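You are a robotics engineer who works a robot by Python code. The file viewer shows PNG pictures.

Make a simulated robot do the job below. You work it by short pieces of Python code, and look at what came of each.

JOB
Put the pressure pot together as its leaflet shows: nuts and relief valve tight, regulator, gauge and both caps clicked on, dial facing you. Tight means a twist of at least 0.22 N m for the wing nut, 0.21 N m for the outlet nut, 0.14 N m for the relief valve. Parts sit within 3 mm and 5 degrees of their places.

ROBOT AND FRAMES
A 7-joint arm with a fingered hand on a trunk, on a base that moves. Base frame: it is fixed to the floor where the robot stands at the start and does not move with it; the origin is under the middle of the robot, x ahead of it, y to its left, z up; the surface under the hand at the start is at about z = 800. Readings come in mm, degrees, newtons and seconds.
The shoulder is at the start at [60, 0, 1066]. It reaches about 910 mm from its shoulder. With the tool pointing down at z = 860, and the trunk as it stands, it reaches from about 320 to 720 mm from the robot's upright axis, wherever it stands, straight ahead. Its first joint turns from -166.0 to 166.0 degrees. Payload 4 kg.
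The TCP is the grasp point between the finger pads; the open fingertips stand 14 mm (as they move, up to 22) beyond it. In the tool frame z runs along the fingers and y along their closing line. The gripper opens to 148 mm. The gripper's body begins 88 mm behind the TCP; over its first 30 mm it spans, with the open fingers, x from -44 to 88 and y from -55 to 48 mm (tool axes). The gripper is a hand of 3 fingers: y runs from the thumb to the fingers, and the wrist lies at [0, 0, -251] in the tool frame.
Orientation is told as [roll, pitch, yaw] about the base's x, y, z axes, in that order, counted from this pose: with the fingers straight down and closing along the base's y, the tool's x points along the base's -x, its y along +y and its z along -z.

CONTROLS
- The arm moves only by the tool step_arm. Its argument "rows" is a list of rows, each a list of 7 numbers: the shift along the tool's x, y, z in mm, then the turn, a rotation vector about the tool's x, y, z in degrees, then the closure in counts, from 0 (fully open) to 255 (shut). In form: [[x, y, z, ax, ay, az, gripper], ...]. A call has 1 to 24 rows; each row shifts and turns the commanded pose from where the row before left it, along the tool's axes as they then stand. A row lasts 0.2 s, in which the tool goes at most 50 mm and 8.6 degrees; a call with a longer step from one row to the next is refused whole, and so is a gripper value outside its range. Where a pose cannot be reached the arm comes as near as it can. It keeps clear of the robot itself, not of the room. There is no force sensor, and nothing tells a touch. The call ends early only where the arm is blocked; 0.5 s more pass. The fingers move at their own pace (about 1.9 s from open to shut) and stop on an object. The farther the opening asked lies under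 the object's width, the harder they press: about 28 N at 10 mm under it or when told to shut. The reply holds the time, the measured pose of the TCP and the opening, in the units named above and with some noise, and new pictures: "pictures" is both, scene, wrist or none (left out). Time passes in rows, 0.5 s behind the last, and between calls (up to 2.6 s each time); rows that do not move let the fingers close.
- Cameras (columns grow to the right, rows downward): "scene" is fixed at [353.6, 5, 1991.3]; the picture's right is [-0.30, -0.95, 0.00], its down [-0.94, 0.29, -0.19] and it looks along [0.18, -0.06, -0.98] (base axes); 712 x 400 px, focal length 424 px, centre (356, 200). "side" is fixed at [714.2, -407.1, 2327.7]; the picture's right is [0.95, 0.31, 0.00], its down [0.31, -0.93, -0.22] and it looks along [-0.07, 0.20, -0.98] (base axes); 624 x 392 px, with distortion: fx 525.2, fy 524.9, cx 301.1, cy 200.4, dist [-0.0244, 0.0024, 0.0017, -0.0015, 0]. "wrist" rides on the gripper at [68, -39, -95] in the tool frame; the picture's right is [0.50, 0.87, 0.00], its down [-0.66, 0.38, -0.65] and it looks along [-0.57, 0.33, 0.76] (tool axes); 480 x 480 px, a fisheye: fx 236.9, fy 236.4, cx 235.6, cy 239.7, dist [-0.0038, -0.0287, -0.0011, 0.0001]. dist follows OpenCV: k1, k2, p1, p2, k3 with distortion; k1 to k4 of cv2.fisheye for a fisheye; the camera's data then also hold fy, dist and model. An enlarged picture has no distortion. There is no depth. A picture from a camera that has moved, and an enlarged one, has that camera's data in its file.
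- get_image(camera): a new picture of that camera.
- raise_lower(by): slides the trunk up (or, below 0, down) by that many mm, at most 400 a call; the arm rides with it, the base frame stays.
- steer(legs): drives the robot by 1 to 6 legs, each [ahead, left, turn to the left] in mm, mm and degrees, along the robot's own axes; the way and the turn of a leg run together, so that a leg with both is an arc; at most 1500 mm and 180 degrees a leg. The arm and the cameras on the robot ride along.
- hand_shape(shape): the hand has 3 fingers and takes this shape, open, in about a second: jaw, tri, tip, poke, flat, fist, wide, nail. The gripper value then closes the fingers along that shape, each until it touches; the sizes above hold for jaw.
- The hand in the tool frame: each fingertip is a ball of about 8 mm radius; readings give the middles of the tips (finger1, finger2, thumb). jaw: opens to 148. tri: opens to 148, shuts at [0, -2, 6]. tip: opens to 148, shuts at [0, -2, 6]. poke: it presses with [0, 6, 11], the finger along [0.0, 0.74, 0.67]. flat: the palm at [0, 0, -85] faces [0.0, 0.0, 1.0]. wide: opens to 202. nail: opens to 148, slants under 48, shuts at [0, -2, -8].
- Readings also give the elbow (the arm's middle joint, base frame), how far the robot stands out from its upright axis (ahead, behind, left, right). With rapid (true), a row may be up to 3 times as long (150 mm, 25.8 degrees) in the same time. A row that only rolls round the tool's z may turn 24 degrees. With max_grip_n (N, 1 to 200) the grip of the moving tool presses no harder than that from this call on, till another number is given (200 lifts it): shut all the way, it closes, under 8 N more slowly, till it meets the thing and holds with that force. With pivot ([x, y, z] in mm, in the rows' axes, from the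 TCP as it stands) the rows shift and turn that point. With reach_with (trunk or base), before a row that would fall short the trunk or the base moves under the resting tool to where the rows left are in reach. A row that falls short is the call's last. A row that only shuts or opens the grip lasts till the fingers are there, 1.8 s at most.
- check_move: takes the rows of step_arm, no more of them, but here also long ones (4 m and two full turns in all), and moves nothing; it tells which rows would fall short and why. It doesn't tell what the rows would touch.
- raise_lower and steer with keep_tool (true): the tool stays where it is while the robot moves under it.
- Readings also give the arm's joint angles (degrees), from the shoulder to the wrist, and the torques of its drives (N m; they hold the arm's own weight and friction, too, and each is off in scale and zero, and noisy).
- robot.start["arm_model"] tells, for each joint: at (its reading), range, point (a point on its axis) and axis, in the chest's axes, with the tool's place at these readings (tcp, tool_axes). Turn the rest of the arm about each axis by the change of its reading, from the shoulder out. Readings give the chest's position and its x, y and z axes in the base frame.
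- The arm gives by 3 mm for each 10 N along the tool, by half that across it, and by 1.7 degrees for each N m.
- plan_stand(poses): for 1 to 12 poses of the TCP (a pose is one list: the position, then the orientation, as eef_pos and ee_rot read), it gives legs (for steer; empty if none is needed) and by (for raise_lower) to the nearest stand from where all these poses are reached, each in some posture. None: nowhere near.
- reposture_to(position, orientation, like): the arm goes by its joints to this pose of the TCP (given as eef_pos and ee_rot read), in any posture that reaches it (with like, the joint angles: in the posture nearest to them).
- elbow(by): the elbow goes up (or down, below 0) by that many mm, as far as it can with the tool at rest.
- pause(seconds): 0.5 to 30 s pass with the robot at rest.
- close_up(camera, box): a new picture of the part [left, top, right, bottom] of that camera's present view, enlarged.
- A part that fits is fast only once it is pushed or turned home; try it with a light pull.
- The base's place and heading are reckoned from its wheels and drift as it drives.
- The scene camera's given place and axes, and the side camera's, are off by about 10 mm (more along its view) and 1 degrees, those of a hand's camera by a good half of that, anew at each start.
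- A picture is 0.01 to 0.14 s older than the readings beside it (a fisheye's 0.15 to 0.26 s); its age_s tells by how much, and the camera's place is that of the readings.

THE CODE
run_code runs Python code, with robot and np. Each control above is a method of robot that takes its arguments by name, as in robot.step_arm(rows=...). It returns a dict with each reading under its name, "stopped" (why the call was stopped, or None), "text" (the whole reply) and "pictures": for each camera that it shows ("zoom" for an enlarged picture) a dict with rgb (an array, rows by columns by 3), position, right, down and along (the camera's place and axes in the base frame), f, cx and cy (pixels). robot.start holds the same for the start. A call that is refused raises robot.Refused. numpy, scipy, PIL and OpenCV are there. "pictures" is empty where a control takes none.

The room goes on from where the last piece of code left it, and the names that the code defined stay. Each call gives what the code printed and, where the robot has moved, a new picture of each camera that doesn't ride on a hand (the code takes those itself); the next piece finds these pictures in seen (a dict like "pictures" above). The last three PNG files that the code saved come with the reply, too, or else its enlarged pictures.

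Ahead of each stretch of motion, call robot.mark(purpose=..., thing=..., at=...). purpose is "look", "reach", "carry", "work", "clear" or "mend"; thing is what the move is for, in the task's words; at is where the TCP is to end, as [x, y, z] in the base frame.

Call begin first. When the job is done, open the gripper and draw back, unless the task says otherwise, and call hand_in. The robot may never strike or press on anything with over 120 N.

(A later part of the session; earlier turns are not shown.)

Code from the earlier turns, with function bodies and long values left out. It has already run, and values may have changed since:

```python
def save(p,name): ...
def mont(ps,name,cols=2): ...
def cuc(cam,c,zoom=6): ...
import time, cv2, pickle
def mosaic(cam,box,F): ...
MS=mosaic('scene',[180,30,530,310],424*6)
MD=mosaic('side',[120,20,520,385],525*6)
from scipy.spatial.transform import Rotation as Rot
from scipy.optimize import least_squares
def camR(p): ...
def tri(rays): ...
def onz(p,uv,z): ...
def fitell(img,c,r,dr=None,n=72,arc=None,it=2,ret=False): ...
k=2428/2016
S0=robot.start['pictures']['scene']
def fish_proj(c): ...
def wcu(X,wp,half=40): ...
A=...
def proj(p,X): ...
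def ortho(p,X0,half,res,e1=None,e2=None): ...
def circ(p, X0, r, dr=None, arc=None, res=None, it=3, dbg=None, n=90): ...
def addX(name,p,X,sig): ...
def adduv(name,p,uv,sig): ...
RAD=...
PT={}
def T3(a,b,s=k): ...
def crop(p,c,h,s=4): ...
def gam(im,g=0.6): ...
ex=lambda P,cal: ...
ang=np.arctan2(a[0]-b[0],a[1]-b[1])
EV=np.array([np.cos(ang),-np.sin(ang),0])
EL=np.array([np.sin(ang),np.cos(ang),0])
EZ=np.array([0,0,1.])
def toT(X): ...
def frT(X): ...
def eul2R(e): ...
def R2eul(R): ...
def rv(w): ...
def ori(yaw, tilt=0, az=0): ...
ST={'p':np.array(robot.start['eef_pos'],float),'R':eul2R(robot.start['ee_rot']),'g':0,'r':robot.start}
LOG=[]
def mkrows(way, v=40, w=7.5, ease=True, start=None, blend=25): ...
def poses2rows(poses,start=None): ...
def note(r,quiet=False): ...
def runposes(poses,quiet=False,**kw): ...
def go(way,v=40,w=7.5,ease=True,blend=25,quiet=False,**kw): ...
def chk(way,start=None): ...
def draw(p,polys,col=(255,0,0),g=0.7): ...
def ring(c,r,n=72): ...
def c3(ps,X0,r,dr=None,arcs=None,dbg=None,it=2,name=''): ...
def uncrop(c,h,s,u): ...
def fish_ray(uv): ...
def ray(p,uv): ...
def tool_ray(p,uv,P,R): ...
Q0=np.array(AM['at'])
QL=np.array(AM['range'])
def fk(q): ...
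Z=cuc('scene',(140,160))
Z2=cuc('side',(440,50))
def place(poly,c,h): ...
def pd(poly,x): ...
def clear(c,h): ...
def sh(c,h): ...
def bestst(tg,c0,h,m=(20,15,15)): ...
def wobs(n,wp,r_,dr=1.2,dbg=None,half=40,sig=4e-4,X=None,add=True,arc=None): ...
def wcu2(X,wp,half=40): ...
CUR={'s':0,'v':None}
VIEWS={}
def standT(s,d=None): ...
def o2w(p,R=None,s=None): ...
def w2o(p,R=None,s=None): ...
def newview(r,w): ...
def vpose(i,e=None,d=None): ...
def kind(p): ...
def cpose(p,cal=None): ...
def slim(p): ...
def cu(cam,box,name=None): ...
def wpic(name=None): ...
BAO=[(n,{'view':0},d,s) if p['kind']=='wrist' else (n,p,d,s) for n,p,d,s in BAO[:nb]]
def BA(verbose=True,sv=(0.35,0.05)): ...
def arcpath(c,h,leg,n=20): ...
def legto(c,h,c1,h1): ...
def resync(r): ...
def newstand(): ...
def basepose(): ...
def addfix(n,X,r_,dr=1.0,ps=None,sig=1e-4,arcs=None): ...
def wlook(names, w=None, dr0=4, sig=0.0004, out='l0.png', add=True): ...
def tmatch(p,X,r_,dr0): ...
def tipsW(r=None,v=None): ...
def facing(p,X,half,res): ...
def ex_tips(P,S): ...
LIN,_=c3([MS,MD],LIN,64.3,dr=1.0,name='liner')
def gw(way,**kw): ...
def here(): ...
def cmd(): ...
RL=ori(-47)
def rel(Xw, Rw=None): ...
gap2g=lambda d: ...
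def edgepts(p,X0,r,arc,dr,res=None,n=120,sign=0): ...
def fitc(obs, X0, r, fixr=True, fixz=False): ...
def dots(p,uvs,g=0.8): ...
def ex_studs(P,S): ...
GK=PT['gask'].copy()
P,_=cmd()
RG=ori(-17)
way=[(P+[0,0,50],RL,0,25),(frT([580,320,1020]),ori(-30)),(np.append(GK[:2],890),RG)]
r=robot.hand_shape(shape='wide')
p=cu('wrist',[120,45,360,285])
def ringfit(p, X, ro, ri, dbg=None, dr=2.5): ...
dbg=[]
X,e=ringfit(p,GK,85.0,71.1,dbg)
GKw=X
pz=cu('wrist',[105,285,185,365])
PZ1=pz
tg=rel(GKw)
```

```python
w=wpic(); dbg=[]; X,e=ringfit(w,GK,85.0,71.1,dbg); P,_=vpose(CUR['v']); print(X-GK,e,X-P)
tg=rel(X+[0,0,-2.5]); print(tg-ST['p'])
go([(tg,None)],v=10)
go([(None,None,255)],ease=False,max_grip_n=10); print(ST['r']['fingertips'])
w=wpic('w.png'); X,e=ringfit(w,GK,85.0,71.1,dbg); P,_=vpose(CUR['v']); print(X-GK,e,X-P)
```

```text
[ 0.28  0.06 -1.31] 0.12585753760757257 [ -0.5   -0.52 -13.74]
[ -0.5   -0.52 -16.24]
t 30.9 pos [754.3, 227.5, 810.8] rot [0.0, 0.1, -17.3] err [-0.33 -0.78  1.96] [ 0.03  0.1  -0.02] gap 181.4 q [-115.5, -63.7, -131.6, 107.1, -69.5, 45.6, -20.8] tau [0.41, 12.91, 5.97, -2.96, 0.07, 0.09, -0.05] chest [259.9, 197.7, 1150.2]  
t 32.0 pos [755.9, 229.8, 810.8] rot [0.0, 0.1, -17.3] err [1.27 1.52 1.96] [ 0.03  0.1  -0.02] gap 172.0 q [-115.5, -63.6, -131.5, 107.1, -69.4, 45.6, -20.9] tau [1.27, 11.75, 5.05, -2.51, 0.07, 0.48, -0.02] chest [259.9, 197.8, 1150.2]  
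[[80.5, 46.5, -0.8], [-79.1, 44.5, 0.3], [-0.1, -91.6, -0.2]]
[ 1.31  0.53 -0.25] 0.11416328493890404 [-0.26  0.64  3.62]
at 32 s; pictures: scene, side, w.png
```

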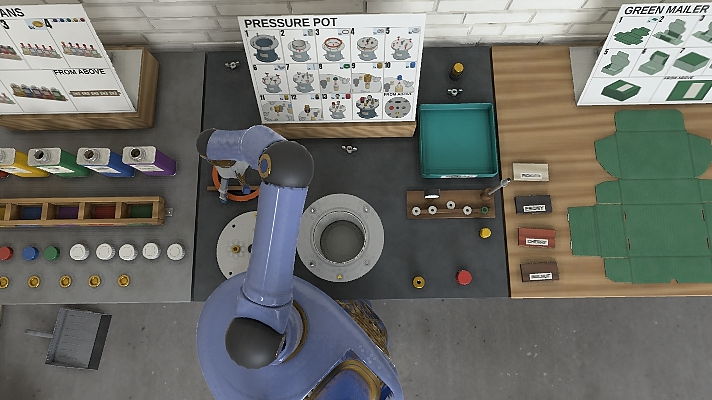

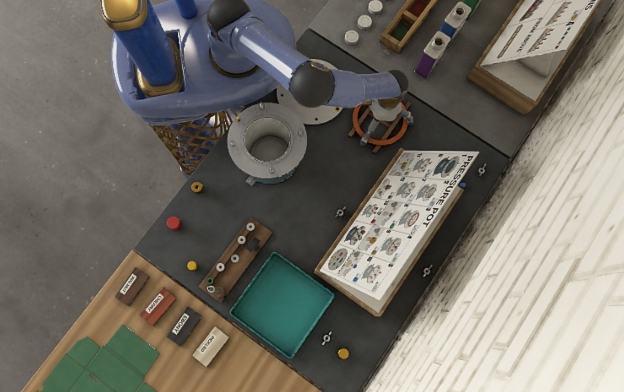

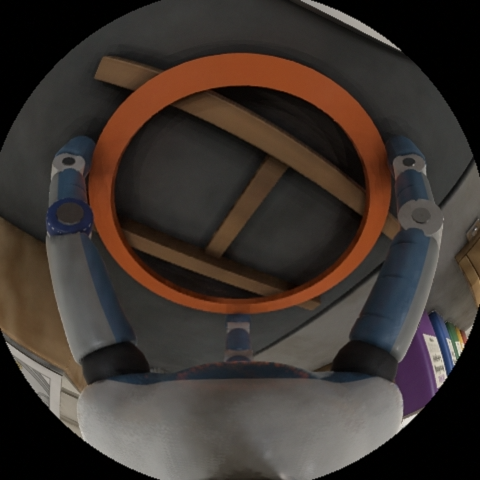

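```python
B0=PT['bore']; RG2=ori(-77)
robot.mark(purpose='carry',thing='gasket',at=[float(x) for x in w2o(B0+[0,0,6])])
P,_=cmd()
way=[(P+[0,0,30],RG,None,15),(frT([650,425,930]),ori(-25)),(frT([600,350,1012]),ori(-42)),(np.append(B0[:2],1012),RG2),(np.append(B0[:2],975),RG2,None,20)]
print(gw(way+[(B0+[0,0,5],RG2)],check=True))
gw(way[:-1],v=35)
w=wpic('w.png'); print(ST['r']['fingertips'])
```

```text
every row is in reach
fingertips at the last pose, as now bent (base frame): [[499.0, 104.0, 958.0], [533.0, -52.0, 957.0], [383.0, -5.0, 957.0]]
t 35.9 pos [470.2, 15.6, 1014.6] rot [0.1, -0.1, -77.1] err [-0.89  0.66  2.6 ] [-0.08 -0.12  0.18] gap 171.5 q [-10.9, -26.7, -80.6, 141.6, -35.9, 49.1, -28.4] tau [0.16, 3.32, 3.08, -4.99, -0.13, -0.02, 0.0] chest [258.5, 198.3, 1150.6]  
[[80.1, 45.7, -1.1], [-79.1, 44.5, 0.3], [0.0, -91.0, 0.7]]
at 36 s; pictures: scene, side, w.png
```

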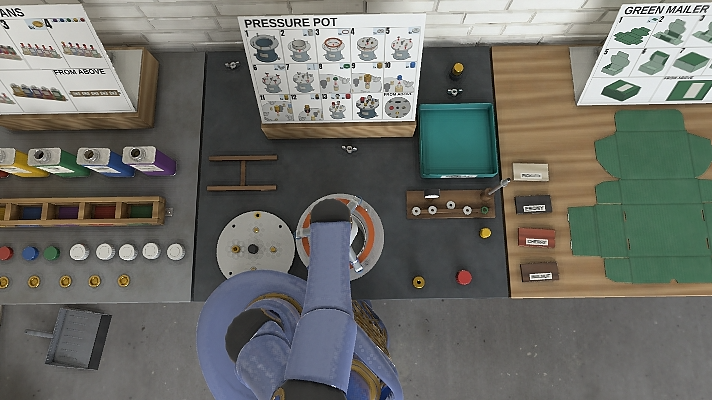

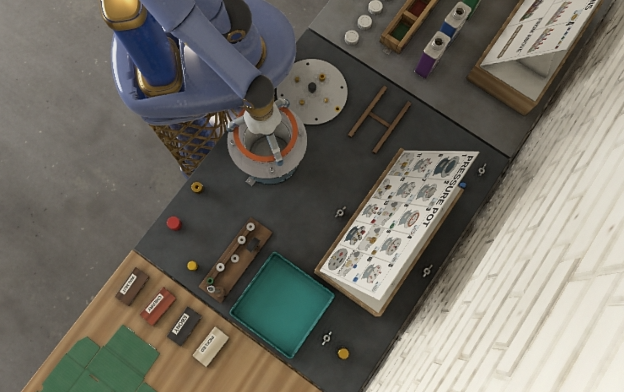

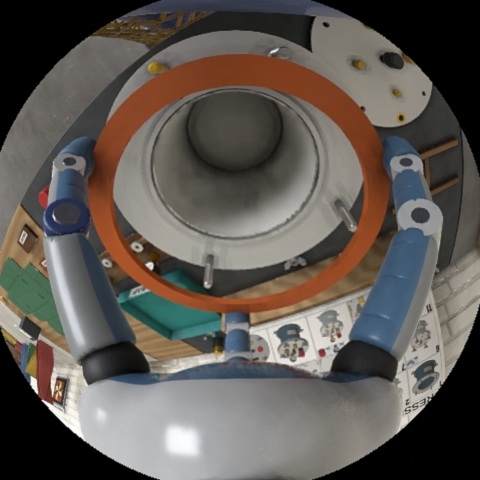

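```python
def fixview(v=None,sp=1.5,sr=0.25,quiet=False):
    v=CUR['v'] if v is None else v
    ob=[o for o in BAO if o[1].get('view')==v]
    def res(e):
        VIEWS[v]['e']=e; o,R=cpose({'view':v}); out=[]
        for n,_,d,s in ob: c=R.T@(PT[n]-o); out+=list((c/np.linalg.norm(c)-d)/s)
        return np.array(out+list(e/np.repeat([sp,sr],3)))
    s=least_squares(res,VIEWS[v]['e'].copy(),loss='soft_l1',f_scale=2); VIEWS[v]['e']=s.x
    if not quiet: print('view err',s.x,'resid',np.linalg.norm(s.fun[:-6].reshape(-1,3),axis=1).round(1))
def wlook(names,w=None,dr0=3,sig=5e-4,out='l1.png',add=True,quiet=False):
    w=w or CUR['w']; dbg=[]; res={}
    for n in names:
        r_=RAD[n]; o,_=cpose(w); half=max(40,1.35*237*r_/np.linalg.norm(PT[n]-o))
        p=wcu2(PT[n],w,half); X=tmatch(p,PT[n],r_,dr0)
        c,rr,e=circ(p,X,r_,dr=0.45 if r_<4 else 0.8 if r_<20 else 1.2,dbg=dbg); res[n]=c
        ok=e<0.12 and abs(rr-r_)<max(0.25,0.012*r_)
        if not quiet or not ok: print(n,'d',c-PT[n],'r',round(rr,2),'e',round(e,2),'' if ok else 'NOT USED')
        if add and ok: addX(n,p,c,sig)
    if out: mont([cv2.resize(d,(240,240)) for d in dbg],out,min(8,len(dbg)))
    return res
_=wlook(['sBL','sBR','sFL','hk','h2','port'],dr0=3); fixview()
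P,_=vpose(CUR['v']); dbg=[]; X,e=ringfit(w,P+[0,0,3.6],85.0,71.1,dbg); print('wrist: gasket-bore',X-B0,e,'in hand',X-P)
sd=cuc('side',(265,135),5); sc=cuc('scene',(340,235),4)
ob=[(sd,edgepts(sd,X,85,[[-10,45],[-70,-40]],3),0,0),(sd,edgepts(sd,X,71.1,[[-10,45],[-70,-40]],2),0,-13.9),(sc,edgepts(sc,X,85,[[-50,30],[185,205]],3),0,0),(sc,edgepts(sc,X,71.1,[[-50,30]],3),0,-13.9)]
Xf,_,e=fitc(ob,X,85); print('fixed',Xf-B0,e)
mont([dots(sd,[o[1] for o in ob[:2]]),dots(sc,[o[1] for o in ob[2:]])]+dbg,'l0.png',2)
```

```text
sBL d [-1.49 -1.88  0.  ] r 2.98 e 0.03 
sBR d [-1.35 -2.9   0.  ] r 3.02 e 0.03 
sFL d [-1.46 -1.38  0.  ] r 2.98 e 0.05 
hk d [-1.76 -4.02  0.  ] r 5.15 e 0.03 
h2 d [-1.54 -3.41  0.  ] r 4.64 e 0.06 
port d [-1.37 -4.28  0.  ] r 5.39 e 0.02 
view err [ 1.78  1.32 -0.46  0.41 -0.03  0.24] resid [0.2 0.2 0.  0.3 0.2 0.1]
wrist: gasket-bore [ 0.66  1.78 65.89] 0.18711894432728826 in hand [-0.22 -0.2   3.01]
fixed [-0.66  1.19 66.98] 0.2242519113061192
at 36 s; pictures: l1.png, l0.png
```

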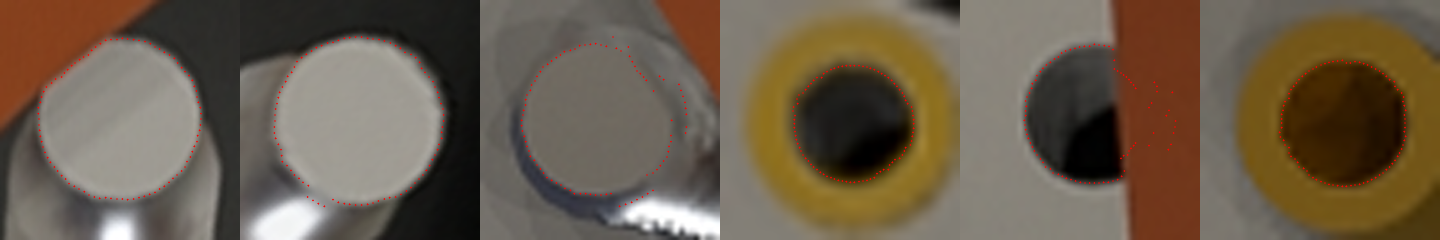

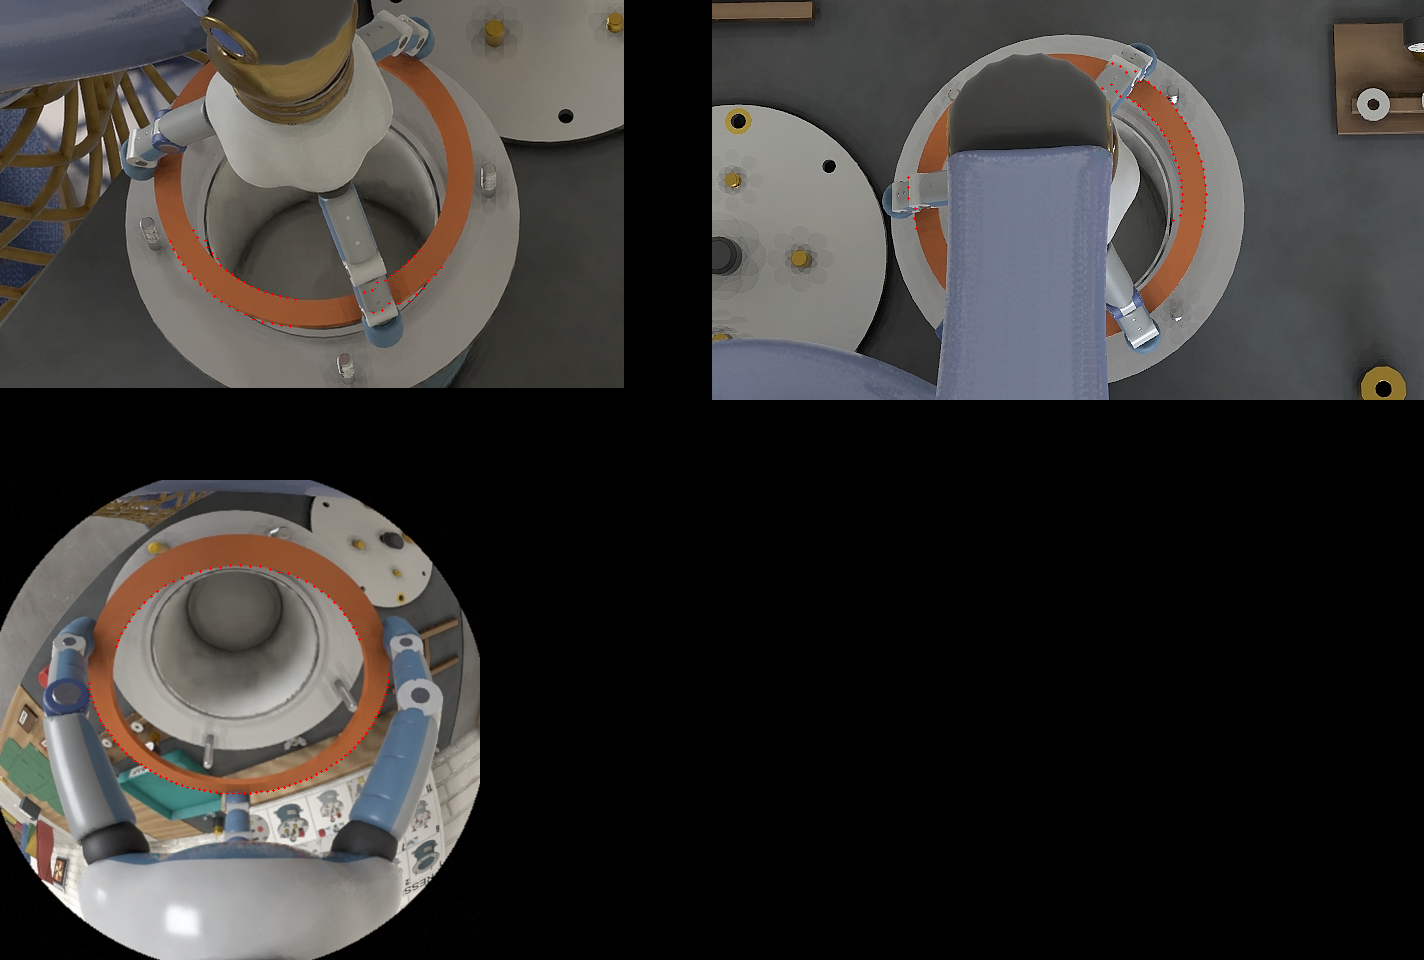

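```python
def fitc2(obs,X0,r,st=3.0):
    rs=[(cpose(p)[0],np.array([ray(p,u)[1] for u in uv]),dz,d_) for p,uv,dz,d_ in obs]
    def res(q):
        n=np.array([np.tan(np.radians(q[3])),np.tan(np.radians(q[4])),1]); n/=np.linalg.norm(n); out=[]
        for o,D,dz,d_ in rs:
            c=q[:3]+n*dz; Y=o+D*(((c-o)@n)/(D@n))[:,None]; out.append(np.linalg.norm(Y-c,axis=1)-r-d_)
        return np.concatenate(out+[0.1*q[3:5]/st])
    s=least_squares(res,list(X0)+[0,0],loss='cauchy',f_scale=0.15); return s.x[:3],s.x[3:],float(np.median(abs(s.fun)))
def ringfit2(p,X,ro,ri,dbg=None,dr=2.5):
    X1,_=ringfit(p,X,ro,ri,None,dr); o,_=cpose(p); az=np.degrees(np.arctan2(-(X1-o)[0],-(X1-o)[1]))
    eo=edgepts(p,X1,ro,[az-180,az+180],1.5); ei=edgepts(p,X1,ri,[az+125,az+235],1.5)
    if dbg is not None: dbg.append(dots(p,[eo,ei]))
    return fitc2([(p,eo,0,0),(p,ei,0,ri-ro)],X1,ro)
print(ringfit2(w,X,85,71.1)[0]-B0,ringfit2(w,X,85,71.1)[1:])
p0=ST['p'].copy(); go([(p0+[0,-1.5,-20],None),(p0+[0,-1.5,-55.5],None)],v=15)
w=wpic(); _=wlook(['sBL','sBR','sFL','sFR'],dr0=3); fixview()
P,_=vpose(CUR['v']); dbg=[]; X,t,e=ringfit2(w,P+[0,0,3.3],85.0,71.1,dbg); print('wrist: gasket-bore',X-B0,t,e,'in hand',X-P)
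sd=cuc('side',(265,140),5); sc=cuc('scene',(340,235),4)
ob=[(sd,edgepts(sd,X,85,[[0,45],[-85,-50]],2),0,0),(sc,edgepts(sc,X,85,[[-35,35],[195,215]],2),0,0),(sc,edgepts(sc,X,71.1,[[-35,35]],1),0,-13.9)]
print('fixed',fitc(ob,X,85)[0]-B0,fitc(ob,X,85,fixz=True)[0]-B0)
mont([dots(sd,[o[1] for o in ob[:1]]),dots(sc,[o[1] for o in ob[1:]])]+dbg,'l0.png',2)
```

```text
[ 1.18  1.99 66.13] (array([ 0.42, -0.03]), 0.14029683889861388)
t 37.4 pos [470.9, 13.3, 957.9] rot [-0.1, 0.0, -77.1] err [-0.19 -0.14  1.4 ] [-0.02  0.1   0.18] gap 171.4 q [-30.2, -26.3, -103.7, 144.6, -44.8, 37.7, -21.9] tau [0.74, 5.31, 3.18, -3.83, 0.13, 0.06, -0.01] chest [258.7, 198.1, 1150.6]  
sBL d [-2.51  2.74  0.  ] r 2.93 e 0.18 NOT USED
sBR d [-1.3   1.07  0.  ] r 2.95 e 0.03 
sFL d [-0.64 -1.3   0.  ] r 3.26 e 0.14 NOT USED
sFR d [0.97 2.23 0.  ] r 3.03 e 0.17 NOT USED
view err [ 0.47  0.03  0.57 -0.02 -0.01  0.02] resid [0.]
wrist: gasket-bore [ 0.53 -1.55 10.25] [0.65 0.3 ] 0.10847391292146114 in hand [0.24 0.07 3.04]
fixed [ 0.45 -0.66 10.76] [ 0.4  -0.59 10.25]
at 37 s; pictures: scene, side, l1.png, l0.png
```

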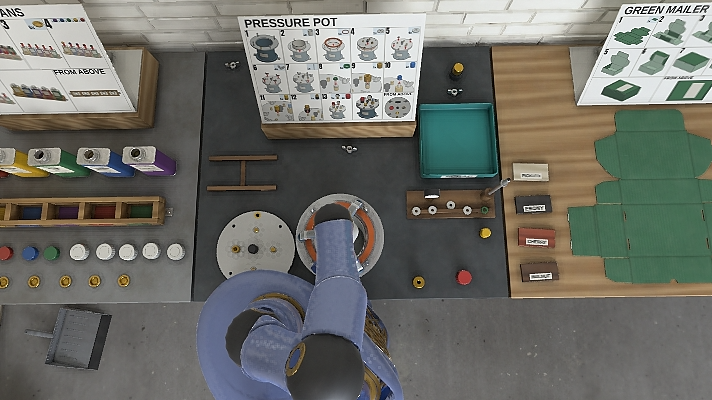

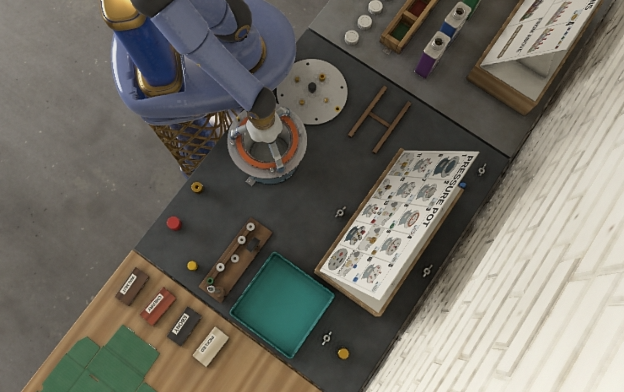

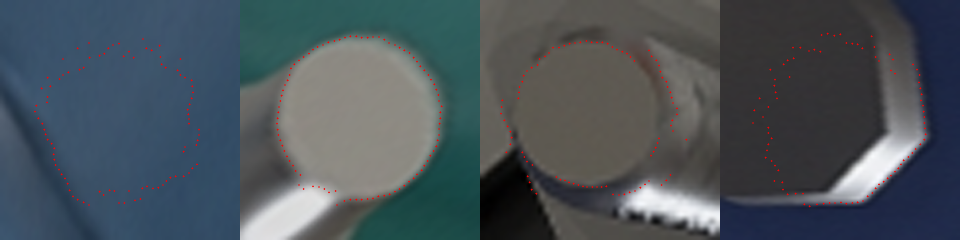

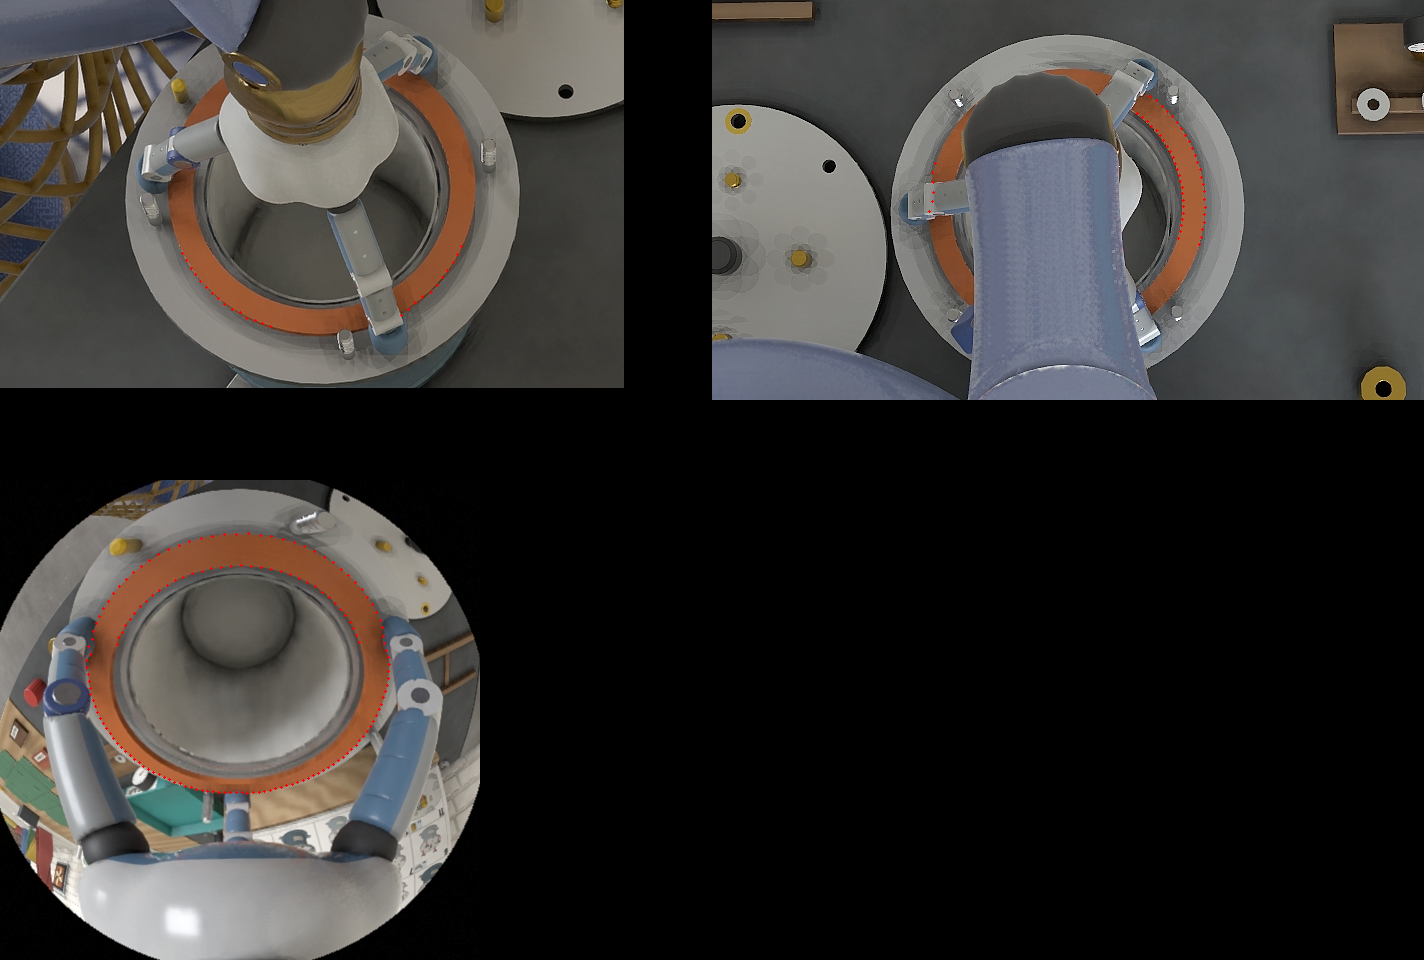

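```python
go([(ST['p']+[-0.4,0.6,-2],None)],v=3)
robot.mark(purpose='clear',thing='gasket',at=[float(x) for x in ST['p']+[0,0,50]])
go([(None,None,255*(1-183/202))],ease=False); print(ST['r']['fingertips'])
w=wpic('w.png')
sd=cuc('side',(265,140),5); sc=cuc('scene',(340,235),4); X=B0+[0,0,1.5]
ob=[(sd,edgepts(sd,X,85,[[0,45],[-85,-50]],2),0,0),(sc,edgepts(sc,X,85,[[-35,35],[195,215]],2),0,0),(sd,edgepts(sd,X,85,[[-140,-110]],2),0,0)]
print('fixed',fitc(ob,X,85)[0]-B0); P,_=vpose(CUR['v']); X2,t,e=ringfit2(w,X,85.0,71.1); print(X2-B0,t,e)
mont([sd,sc],'l0.png',2)
```

```text
t 38.1 pos [470.4, 13.4, 956.4] rot [-0.2, -0.1, -77.1] err [-0.29 -0.64  1.9 ] [-0.14  0.17  0.18] gap 169.8 q [-30.8, -26.3, -104.2, 144.6, -45.2, 37.6, -21.5] tau [-0.04, 4.93, 2.78, -3.52, 0.29, 0.01, 0.02] chest [258.6, 198.2, 1150.6]  
t 39.5 pos [470.5, 13.3, 955.2] rot [0.0, 0.0, -77.1] err [-0.19 -0.74  0.7 ] [0.   0.   0.18] gap 183.5 q [-30.8, -26.4, -104.4, 144.7, -45.3, 37.4, -21.5] tau [0.3, 4.94, 2.85, -3.95, 0.03, 0.04, -0.01] chest [258.6, 198.1, 1150.6]  
[[86.7, 50.1, -5.3], [-85.4, 50.1, -4.7], [0.1, -99.3, -5.3]]
fixed [-0.16  1.06  1.67]
[-0.52 -0.16  0.21] [ 0.16 -0.16] 0.11253594457848237
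at 40 s; pictures: scene, side, w.png, l0.png
```

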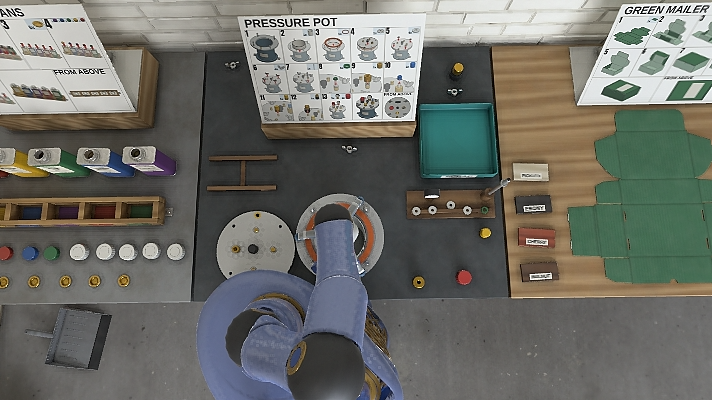

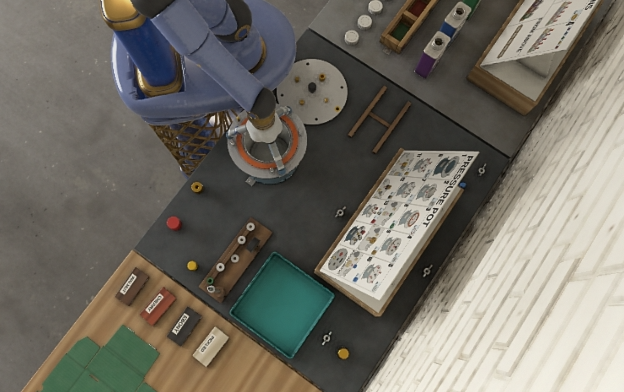

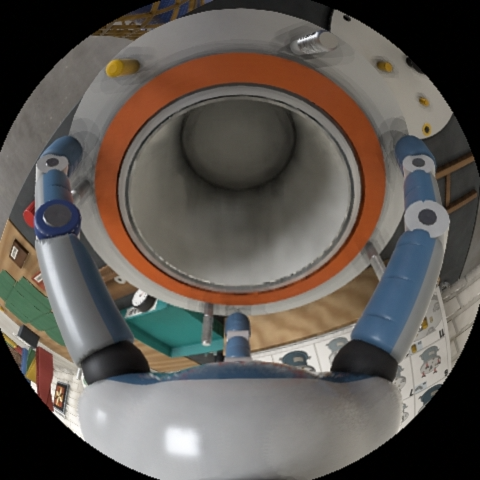

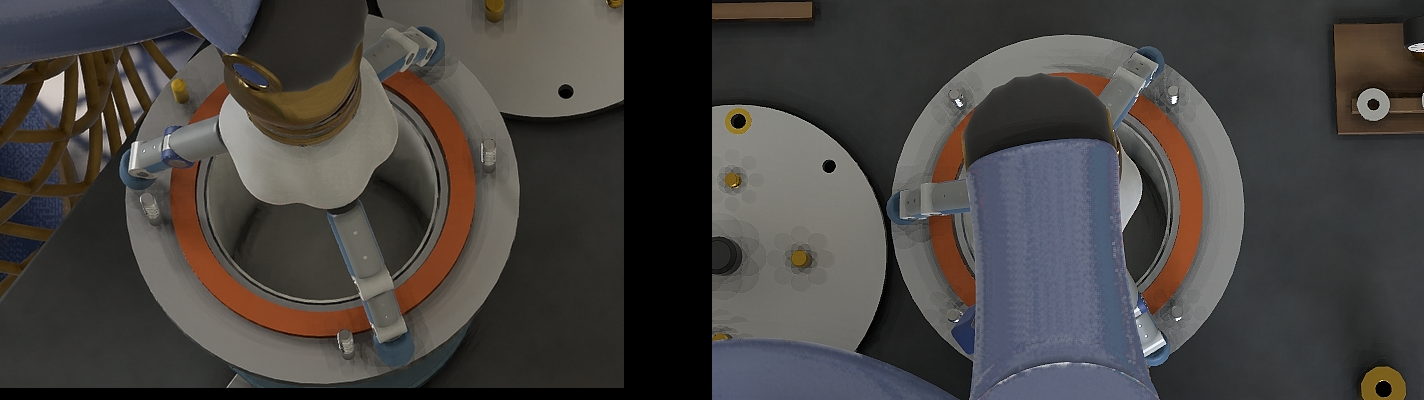

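```python
BA(False,sv=(1.0,0.2)); B0=PT['bore']
for v in VIEWS: print(v,VIEWS[v]['e'])
ZT=PT['w3'][2]-9; print('table z',ZT,PT['n2'],PT['h1'][2],PT['flange'][2])
def grid(im,m,res,step=5,col=(255,0,0)):
    im=im.copy(); s=step/res
    for i in range(-int(m/s),int(m/s)+1):
        x=int(round(m+i*s)); cv2.line(im,(x,0),(x,8 if i%2 else 16),col,1); cv2.line(im,(0,x),(8 if i%2 else 16,x),col,1)
    for i in range(-int(m/s),int(m/s)+1):
        for j in range(-int(m/s),int(m/s)+1): cv2.circle(im,(int(round(m+i*s)),int(round(m+j*s))),2 if i==0 and j==0 else 0,col,-1)
    return im
def og(p,X,half=30,res=0.15,e1=None,e2=None,g=0.7):
    im,back,m=ortho(p,X,half,res,-EL if e1 is None else e1,-EV if e2 is None else e2); return grid(gam(im,g),m,res)
n2=PT['n2']; bl=onz(MD,(1400+671,700+298),ZT+18)
X,e=tri([ray(MD,(1400+671,700+298)),ray(PZ1,(187,187))]); print('blue top',X,toT(X),e,X[2]-ZT); BLUE=X
mont([og(MD,n2+[0,0,10]),og(MS,n2+[0,0,10]),og(PZ1,n2,e2=-EZ),og(MD,BLUE),og(PZ1,BLUE,e2=-EZ),og(A[5],PT['n1'],e1=-EV,e2=-EZ)],'l0.png',3)
```

```text
cost 25.8 n 127 wrist [-1.81  4.44 -3.35 -0.33 -0.03  0.08] sd [0.66 0.82 0.93 0.09 0.11 0.11] stands {1: array([-0.96,  0.13,  0.34]), 2: array([1.46, 2.66, 0.28])} [1.25 1.49 0.22 1.24 1.22 0.14]
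0 [-0.26  0.5   0.38 -0.03 -0.05 -0.01]
1 [ 0.11  0.28  0.22 -0.02 -0.06 -0.  ]
2 [ 0.41  0.59 -0.4  -0.04 -0.09 -0.02]
3 [ 0.84  0.12 -0.09 -0.02 -0.12  0.01]
4 [-1.19 -0.2  -0.55  0.02  0.03 -0.04]
5 [0. 0. 0. 0. 0. 0.]
6 [-0.4  -0.5   0.66  0.14 -0.36 -0.  ]
7 [-0.78  0.11 -0.29 -0.08  0.12 -0.02]
8 [ 0.31 -0.16  0.25  0.01  0.02 -0.12]
9 [0. 0. 0. 0. 0. 0.]
10 [0. 0. 0. 0. 0. 0.]
11 [ 1.26  1.01 -0.52  0.37 -0.02  0.23]
12 [ 0.   -0.28  0.54 -0.02 -0.02 -0.01]
13 [0. 0. 0. 0. 0. 0.]
table z 797.5635013473376 [1091.3   174.27  809.39] 805.8312277825859 948.2251778473985
blue top [1048.03  112.76  813.56] [969.17 414.49 813.56] [0.08700529429444766, 0.08700529429453902] 15.993765564562295
at 40 s; pictures: l0.png
```

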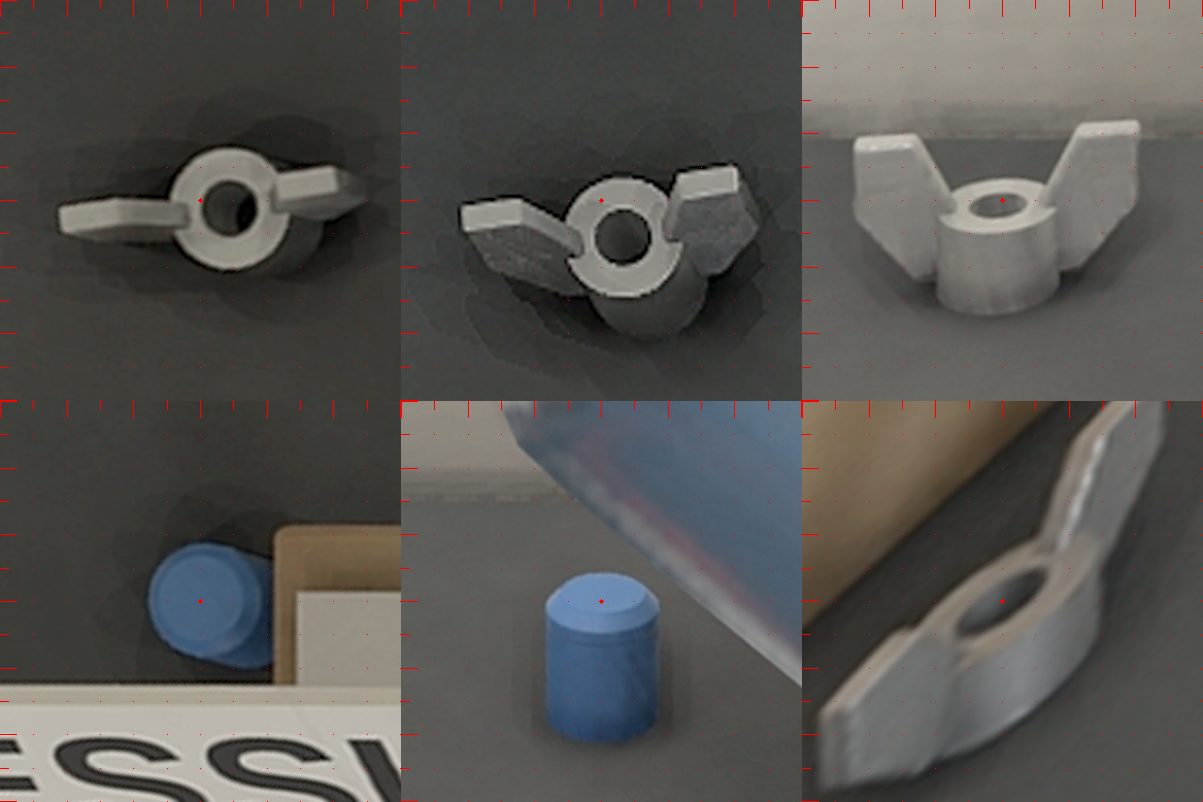

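```python
def chest():
    r=ST['r']; u,s,vt=np.linalg.svd(np.array(r['chest axes'],float).T); return np.array(r['chest position'],float),u@vt
def jac(q):
    p,R,pts,ax=fk(q); return p,R,np.vstack([np.cross(ax,p-pts).T/1000,ax.T])
def track(q,p,R,qn=None,kn=0.0,W=None):
    q=np.array(q,float); W=np.ones(7) if W is None else W
    for i in range(30):
        p0,R0_,J=jac(q); e=np.concatenate([(p-p0)/1000,Rot.from_matrix(R@R0_.T).as_rotvec()])
        if np.linalg.norm(e)<2e-5 and i>0: break
        Jp=(W[:,None]*J.T)@np.linalg.inv((J*W)@J.T+1e-5*np.eye(6)); dq=np.degrees(Jp@e)
        if qn is not None and i==0: dq+=kn*(np.eye(7)-Jp@J)@(qn-q)
        q=np.clip(q+dq*min(1,10/max(abs(dq).max(),1e-9)),QL[:,0],QL[:,1])
    return q,np.linalg.norm(e[:3])*1000
def simpath(q,poses,**kw):
    cp,cR=chest(); out=[]
    for p,R,g in poses:
        q,e=track(q,cR.T@(p-cp),cR.T@R,**kw); out.append(q)
    return np.array(out)
def L(i): return np.array(LOG[i]['eef_pos']),eul2R(LOG[i]['ee_rot']),0
for i,l in enumerate(LOG): print(i,l['clock'],l['eef_pos'],l['joint angles'])
def wway(way):
    return [(None if t[0] is None else w2o(t[0]),None if len(t)<2 or t[1] is None else standT(CUR['s'])[0].T@t[1])+tuple(t[2:]) for t in way]
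i0=[i for i,l in enumerate(LOG) if l['clock']==7.5][0]; i1=[i for i,l in enumerate(LOG) if l['clock']==24.4][0]
for kw in [{},dict(qn=np.zeros(7),kn=0.02),dict(qn=Q0,kn=0.02),dict(qn=Q0,kn=0.1)]:
    _,ps=mkrows(wway([(frT([700,455,1130]),ori(-25)),(np.append(LIN[:2],1000),RL)]),start=L(i0)); a=simpath(LOG[i0]['joint angles'],ps,**kw)[-1]
    _,ps=mkrows(wway([(o2w(L(i1)[0])+[0,0,50],RL,0,25),(frT([580,320,1020]),ori(-30)),(np.append(GK[:2],890),RG)]),start=L(i1)); b=simpath(LOG[i1]['joint angles'],ps,**kw)[-1]
    print(a,b)
```

```text
0 1.6 [214.4, -253.4, 1257.2] [7.4, -15.6, -40.1, 103.9, -9.9, 88.2, -136.1]
1 3.6 [214.4, -253.5, 1257.7] [7.4, -15.6, -40.0, 103.8, -9.9, 88.3, -136.1]
2 5.9 [467.0, 91.4, 1258.5] [7.4, -15.6, -40.0, 103.8, -9.9, 88.3, -136.1]
3 7.5 [567.0, 73.5, 1257.9] [7.4, -15.6, -40.0, 103.8, -9.9, 88.3, -136.1]
4 11.4 [932.1, 219.2, 1002.2] [15.0, 59.0, -32.7, 51.1, 28.4, 76.2, -55.6]
5 12.5 [934.7, 216.4, 937.6] [15.8, 63.9, -30.6, 52.8, 29.1, 69.5, -56.4]
6 14.0 [934.6, 216.5, 938.1] [15.7, 63.9, -30.7, 52.9, 29.1, 69.4, -56.3]
7 18.5 [471.0, 16.6, 1140.9] [10.4, -29.5, -51.8, 128.0, -23.9, 72.7, -65.8]
8 19.8 [472.7, 14.4, 1094.4] [7.8, -25.7, -58.3, 133.4, -24.6, 63.0, -66.7]
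9 21.6 [473.1, 17.2, 1035.3] [-0.4, -19.2, -71.9, 139.9, -24.6, 49.0, -68.8]
10 22.9 [473.6, 15.9, 968.1] [-32.8, -17.7, -108.0, 144.3, -31.1, 34.0, -64.4]
11 24.4 [473.4, 15.8, 968.0] [-32.8, -17.6, -108.0, 144.3, -31.2, 34.0, -64.3]
12 27.7 [753.2, 231.6, 890.5] [-114.4, -51.4, -129.1, 109.1, -54.6, 48.1, -29.4]
13 28.6 [753.2, 231.2, 890.8] [-114.3, -51.3, -129.0, 109.3, -54.7, 47.8, -29.3]
14 29.8 [755.1, 230.5, 827.1] [-114.7, -61.9, -130.0, 107.6, -67.5, 46.9, -22.0]
15 30.9 [754.3, 227.5, 810.8] [-115.5, -63.7, -131.6, 107.1, -69.5, 45.6, -20.8]
16 32.0 [755.9, 229.8, 810.8] [-115.5, -63.6, -131.5, 107.1, -69.4, 45.6, -20.9]
17 35.9 [470.2, 15.6, 1014.6] [-10.9, -26.7, -80.6, 141.6, -35.9, 49.1, -28.4]
18 37.4 [470.9, 13.3, 957.9] [-30.2, -26.3, -103.7, 144.6, -44.8, 37.7, -21.9]
19 38.1 [470.4, 13.4, 956.4] [-30.8, -26.3, -104.2, 144.6, -45.2, 37.6, -21.5]
20 39.5 [470.5, 13.3, 955.2] [-30.8, -26.4, -104.4, 144.7, -45.3, 37.4, -21.5]
[ 15.27  59.56 -32.88  50.25  28.76  76.55 -55.58] [-117.56  -48.7  -134.12  109.1   -49.99   44.75  -32.86]
[ 17.54  58.45 -26.81  50.24  23.39  75.52 -53.42] [-114.33  -51.48 -129.25  109.1   -54.86   47.81  -29.6 ]
[ 15.2   59.6  -33.05  50.25  28.92  76.58 -55.64] [-116.15  -49.85 -132.02  109.1   -52.1    46.01  -31.43]
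[ 15.15  59.63 -33.2   50.25  29.05  76.61 -55.69] [   2.04   42.99  -32.28  109.11   35.92   38.36 -101.35]
at 40 s; pictures: none, as the robot has not moved
```

```python
AD=np.degrees(ang)
def oriT(yaw,tilt=0,az=0): return ori(yaw-AD,tilt,az-AD)   # angles counted in table axes
def dbox(P,lo,hi):
    d=np.maximum(np.array(lo)-P,P-np.array(hi)); return np.linalg.norm(np.maximum(d,0),axis=1)+np.minimum(d.max(1),0)
def dcyl(P,c,r,z1,z0=0):
    d=np.stack([np.linalg.norm(P[:,:2]-c,axis=1)-r,np.maximum(P[:,2]-z1,z0-P[:,2])],1); return np.linalg.norm(np.maximum(d,0),axis=1)+np.minimum(d.max(1),0)
def dprism(P,poly,l0,l1):
    poly=np.array(poly,np.float32); a=np.array([-cv2.pointPolygonTest(poly,(float(p[0]),float(p[2])),True) for p in P]); b=np.maximum(l0-P[:,1],P[:,1]-l1); d=np.stack([a,b],1)
    return np.linalg.norm(np.maximum(d,0),axis=1)+np.minimum(d.max(1),0)
print([toT(T3(a,b)[0]) for a,b in [((496,560),(1423,659)),((1409,545),(1003,1260)),((488,590),(1409,647)),((1417,572),(977,1256))]],[toT(tri([ray(S0,a),ray(MD,np.array(b)*k)])[0]) for a,b in [((238,17),(1801,664)),((426,13),(1302,1404))]])
print('box back',toT(onz(MD,(1400+677,700+326),885)),toT(onz(MD,(1400+175,700+1090),885)),'tent back',toT(onz(MD,(1400+163,700+1068),886)),toT(onz(MD,(1400+657,700+323),886)),'foot',toT(onz(MS,(530,654),ZT)),toT(onz(MS,(1395,638),ZT)))
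print('can',toT(onz(Z,(575,205),ZT)),toT(onz(Z,(575,290),ZT)),toT(tri([ray(Z,(328,158)),ray(Z2,(303,147))])[0]),'left box',toT(onz(Z,(437,8),ZT)))
POT=toT(B0)[:2]
OBST={'table':lambda P:dbox(P,[294,-1500,740],[1047,1500,ZT]),'wall':lambda P:1058-P[:,0],'box':lambda P:dbox(P,[757,-54,700],[973,377,886]),
 'tent':lambda P:dprism(P,[(767,886),(767,897),(917,1155),(926,1152),(964,886)],-49,372),'pot':lambda P:np.minimum(dcyl(P,POT,110,952,938),np.minimum(dcyl(P,POT,72,950),dcyl(P,POT,100,986,940))),
 'cans':lambda P:dbox(P,[650,598,700],[705,1100,960]),'lbox':lambda P:dbox(P,[770,690,700],[1000,1200,1160]),'tray':lambda P:dbox(P,[608,-275,700],[830,-60,840]),'tube':lambda P:dcyl(P,np.array([574,-253]),8,1003),'gauge':lambda P:dcyl(P,np.array([572,-92]),22,870)}
FJ=lambda R_:[(37,-88),(np.interp(R_,[8,82],[45,63]),np.interp(R_,[8,82],[-41,-47])),(np.interp(R_,[8,82],[24,75]),np.interp(R_,[8,82],[-11,-16.5])),(R_,6)]
def handpts(Rt):
    pts=[];nm=[]
    for a,n in ((30,'f1'),(150,'f2'),(270,'th')):
        u=np.array([np.cos(np.radians(a)),np.sin(np.radians(a)),0]); J=[u*r_+[0,0,z] for r_,z in FJ(Rt)]
        for i in range(3):
            for t in np.linspace(0,1,4)[:-1]: pts.append(list(J[i]*(1-t)+J[i+1]*t)+[11 if i<2 or t==0 else 9.5]); nm.append(n+'link')
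        pts.append(list(J[3])+[8]); nm.append(n+'tip')
    for z in (-100,-120):
        for a in range(30,390,60): pts.append([26*np.cos(np.radians(a)),26*np.sin(np.radians(a)),z,24]); nm.append('palm')
    for z in (-160,-190,-220): pts.append([0,0,z,42]); nm.append('wrist')
    pts.append([0,0,-251,50]); nm.append('wrist'); pts.append([72,-41,-101,20]); nm.append('cam'); pts.append([55,-32,-115,16]); nm.append('cam')
    return np.array(pts),nm
def clearance(p,R,g,q=None,extra=None,skip=(),Rt=None,ch=None):
    # p,R in world frame
    H,nm=handpts(8+74*(1-g/255) if Rt is None else Rt); nm=list(nm)
    if extra is not None: H=np.vstack([H,extra]); nm+=['held']*len(extra)
    P=H[:,:3]@R.T+p; rad=H[:,3]
    if q is not None:
        cp,cR=ch or o2w(*chest()); J=fk(q)[2]@cR.T+cp
        for a,b,r_,n in ((J[1],J[3],60,'upper'),(J[3],J[5],52,'fore')):
            t=np.linspace(0,1,9)[:,None]; P=np.vstack([P,a*(1-t)+b*t]); rad=np.append(rad,[r_]*9); nm+=[n]*9
    P=toT(P); out={}
    for n,f in OBST.items():
        if n in skip: continue
        d=f(P)-rad; out[n]=(round(float(d.min()),1),nm[d.argmin()])
    return out
def plan(way,q=None,start=None,extra=None,show=60,skip=(),ww=True,**kw):
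    _,ps=mkrows(wway(way) if ww else way,start=start,**kw); Q=simpath(ST['r']['joint angles'] if q is None else q,ps,qn=Q0,kn=0.015); best={}
    for i,((p,R,g),q_) in enumerate(zip(ps,Q)):
        for n,v in clearance(*o2w(p,R),g,q_,extra,skip).items():
            if n not in best or v[0]<best[n][0]: best[n]=v+(i,)
    print('rows',len(ps),'q end',Q[-1].round(),'qmin',Q.min(0).round(),'qmax',Q.max(0).round(),{n:v for n,v in best.items() if v[0]<show}); return ps,Q
def shoulder(): cp,cR=o2w(*chest()); return cp+cR@[60,0,0]
print('shoulder',toT(shoulder()),'n2',toT(PT['n2']))
U1=np.array([.866,.5,0])
def pinchpose(X,Rt,al,tilt):
    R=oriT(al-150,tilt,al); return np.array(X)-R@(-U1*Rt/2+[0,0,6]),R
for tl in (32,35,38,41):
    p,R=pinchpose(PT['n2']+[0,0,4.5],33.5,8,tl); wr=p-251*R[:,2]; print(tl,toT(p),np.linalg.norm(wr-shoulder()),{n:v for n,v in clearance(p,R,0,Rt=39).items() if v[0]<50})
```

```text
[array([769.46, 369.73, 894.08]), array([769.68, -49.46, 891.26]), array([758.78, 375.31, 883.83]), array([757.44, -54.35, 887.12])] [array([ 920.54,  370.2 , 1151.74]), array([ 918.68,  -48.55, 1153.53])]
box back [970.65 376.47 885.  ] [972.26 -52.61 885.  ] tent back [962.49 -47.81 886.  ] [962.12 371.88 886.  ] foot [757.42 374.54 797.56] [757.53 -53.9  797.56]
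can [694.96 645.06 797.56] [651.82 642.24 797.56] [673.96 686.88 946.24] left box [798.5  721.23 797.56]
shoulder [ 232.28  310.56 1150.61] n2 [992.54 485.97 809.39]
32 [1003.46  487.5   827.86] 667.9034161251247 {'table': (6.9, 'f2tip'), 'wall': (10.6, 'f1tip'), 'box': (48.1, 'f2link'), 'tent': (47.0, 'wrist')}
35 [1002.72  487.4   828.42] 657.5782846274931 {'table': (6.8, 'f2tip'), 'wall': (12.2, 'f1tip'), 'box': (47.9, 'f2link'), 'tent': (45.4, 'wrist')}
38 [1001.96  487.29  828.93] 647.842096753731 {'table': (6.6, 'f2tip'), 'wall': (14.0, 'f1tip'), 'box': (47.6, 'f2link'), 'tent': (43.8, 'wrist')}
41 [1001.16  487.18  829.41] 638.7490553710777 {'table': (6.5, 'thtip'), 'wall': (15.8, 'f1tip'), 'box': (47.4, 'f2link'), 'tent': (42.3, 'wrist')}
at 40 s; pictures: none, as the robot has not moved
```

```python
gR=lambda Rt:255*(1-(Rt-8)/74)
pN,RN=pinchpose(PT['n2']+[0,0,4.5],33.5,8,38)
P,Rc=cmd()
w1=[(P+[0,0,60],Rc,None,25),(frT([520,190,1110]),oriT(-75))]
ps,Q=plan(w1)
w2=[(frT([700,380,1060]),oriT(-110,12,8),gR(50)),(frT([880,480,930]),oriT(-142,33,8),gR(40)),(pN+frT([-22,0,32]),RN,gR(40))]
ps2,Q2=plan(w2+[(pN,RN)],q=Q[-1],start=(ps[-1][0],ps[-1][1],0))
print(Q2[::3].round())
```

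```text
rows 7 q end [-10. -14. -69. 124. -15.  62. -21.] qmin [ -28.  -26. -101.  124.  -43.   39.  -31.] qmax [-10. -14. -69. 144. -15.  62. -21.] {'pot': (-28.8, 'f1link', 0)}
rows 18 q end [ 17.  89. -50.  38.  68.  30.  41.] qmin [-17. -11. -76.  38. -11.  26. -22.] qmax [ 17.  89. -43. 123.  75.  60.  41.] {'table': (6.3, 'f2tip', 17), 'wall': (13.2, 'f1tip', 17), 'box': (46.4, 'f2link', 15), 'tent': (15.7, 'f2link', 10)}
[[-12. -11. -71. 123. -11.  60. -20.]
 [-15.  14. -72. 119.  20.  53. -20.]
 [-12.  29. -64. 109.  37.  51.  -4.]
 [ -5.  42. -53. 101.  57.  40.   4.]
 [  0.  57. -45.  88.  72.  29.  15.]
 [ 10.  76. -44.  61.  74.  27.  26.]]
at 40 s; pictures: none, as the robot has not moved
```

```python
gw(w1,quiet=True)
robot.mark(purpose='reach',thing='wing nut',at=[float(x) for x in w2o(pN)])
r=robot.hand_shape(shape='jaw'); ST['g']=0; note(r)
w2=[(frT([690,415,1060]),oriT(-110,12,8),gR(50)),(frT([880,485,930]),oriT(-142,33,8),gR(40)),(pN+frT([-22,0,32]),RN,gR(40))]
plan(w2); print(gw(w2+[(pN,RN)],check=True))
gw(w2,v=35); w=wpic('w.png'); print(ST['r']['fingertips'])
```

```text
t 42.3 pos [551.8, 25.0, 1113.5] rot [0.1, -0.1, -91.9] err [ 1.26 -0.45  3.5 ] [-0.1 -0.1  0.4] gap 147.2 q [-14.3, -18.0, -70.7, 123.5, -19.1, 63.9, -17.0] tau [0.22, 1.08, 2.39, -6.74, 0.02, 0.04, -0.02] chest [258.7, 198.2, 1150.6]  
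rows 18 q end [ 12.  80. -46.  54.  73.  28.  30.] qmin [-27. -15. -83.  54. -16.  27. -19.] qmax [ 12.  80. -45. 124.  75.  61.  30.] {'table': (38.3, 'f2tip', 17), 'wall': (35.2, 'f1tip', 17), 'box': (47.2, 'f2link', 16), 'tent': (31.0, 'f2link', 11)}
every row is in reach
fingertips at the last pose, as now bent (base frame): [[1166.0, 156.0, 876.0], [1058.0, 101.0, 800.0], [1082.0, 242.0, 800.0]]
t 46.7 pos [1077.9, 174.5, 862.3] rot [21.1, 32.1, -153.2] err [-0.18  1.94  1.37] [ 0.13  0.2  -0.01] gap 63.3 q [11.8, 79.5, -45.0, 54.0, 71.3, 27.5, 30.6] tau [0.77, -18.32, -5.26, -4.68, 0.33, -0.69, 0.0] chest [258.8, 198.3, 1151.0]  
[[33.4, 19.8, 7.1], [-33.6, 20.1, 6.0], [-0.5, -40.6, 5.6]]
at 47 s; pictures: scene, side, w.png
```

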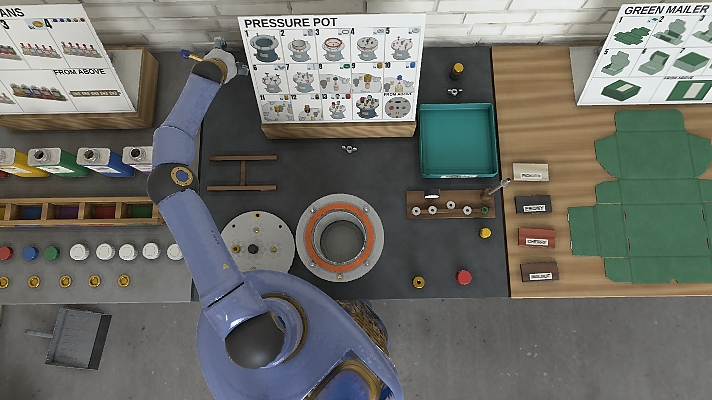

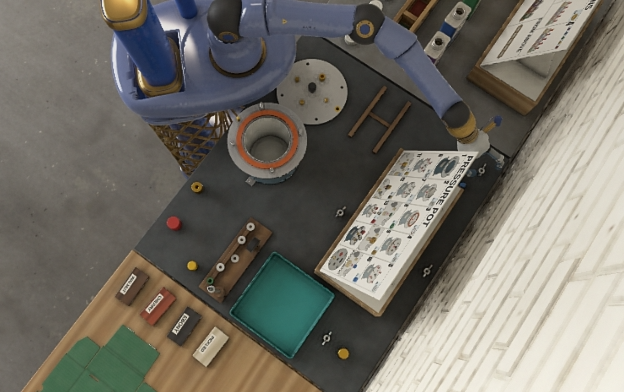

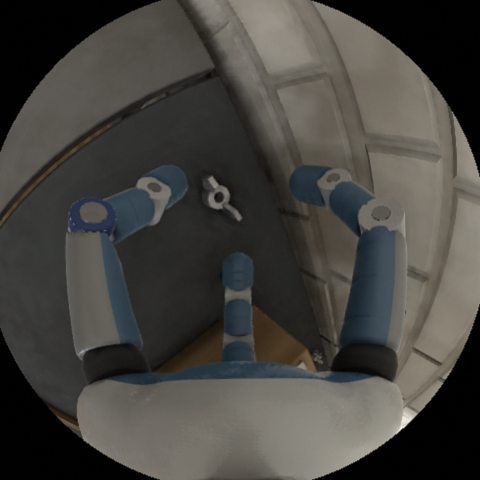

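```python
RAD['n2']=4.25; res=wlook(['n2'],dr0=5,out=None)
P,Rt=vpose(CUR['v'])
for uv in [(155,187),(92,212),(112,365)]:
    o,d=tool_ray(w,uv,P,Rt); print('thumb',uv,[o+d*(x-o[0])/d[0] for x in (9,11)])
p=wcu2(PT['n2'],w); pz=cu('wrist',[280,315,360,395]); N4V=pz
c,rr,e=circ(p,res['n2'],9,dr=0.8); print(c-PT['n2'],rr,e)
sd=cuc('side',(482,170))
mont([og(p,res['n2']+[0,0,10]),og(sd,PT['n2']+[0,0,10]),gam(pz['rgb'],.6),gam(p['rgb'],.7),gam(cu('wrist',[60,130,220,290])['rgb'],.7),gam(cu('wrist',[270,130,430,290])['rgb'],.7)],'l0.png',3)
```

```text
n2 d [ 3.84 -0.73  0.  ] r 4.35 e 0.0 
thumb (155, 187) [array([  9.  , -47.05, -13.47]), array([ 11.  , -46.81, -16.52])]
thumb (92, 212) [array([  9.  , -62.8 , -42.65]), array([ 11.  , -62.  , -44.67])]
thumb (112, 365) [array([  9.  , -39.66, -87.02]), array([ 11.  , -39.68, -87.49])]
[ 3.84 -0.72  0.  ] 8.983533370422167 0.02349848004138888
at 47 s; pictures: l0.png
```

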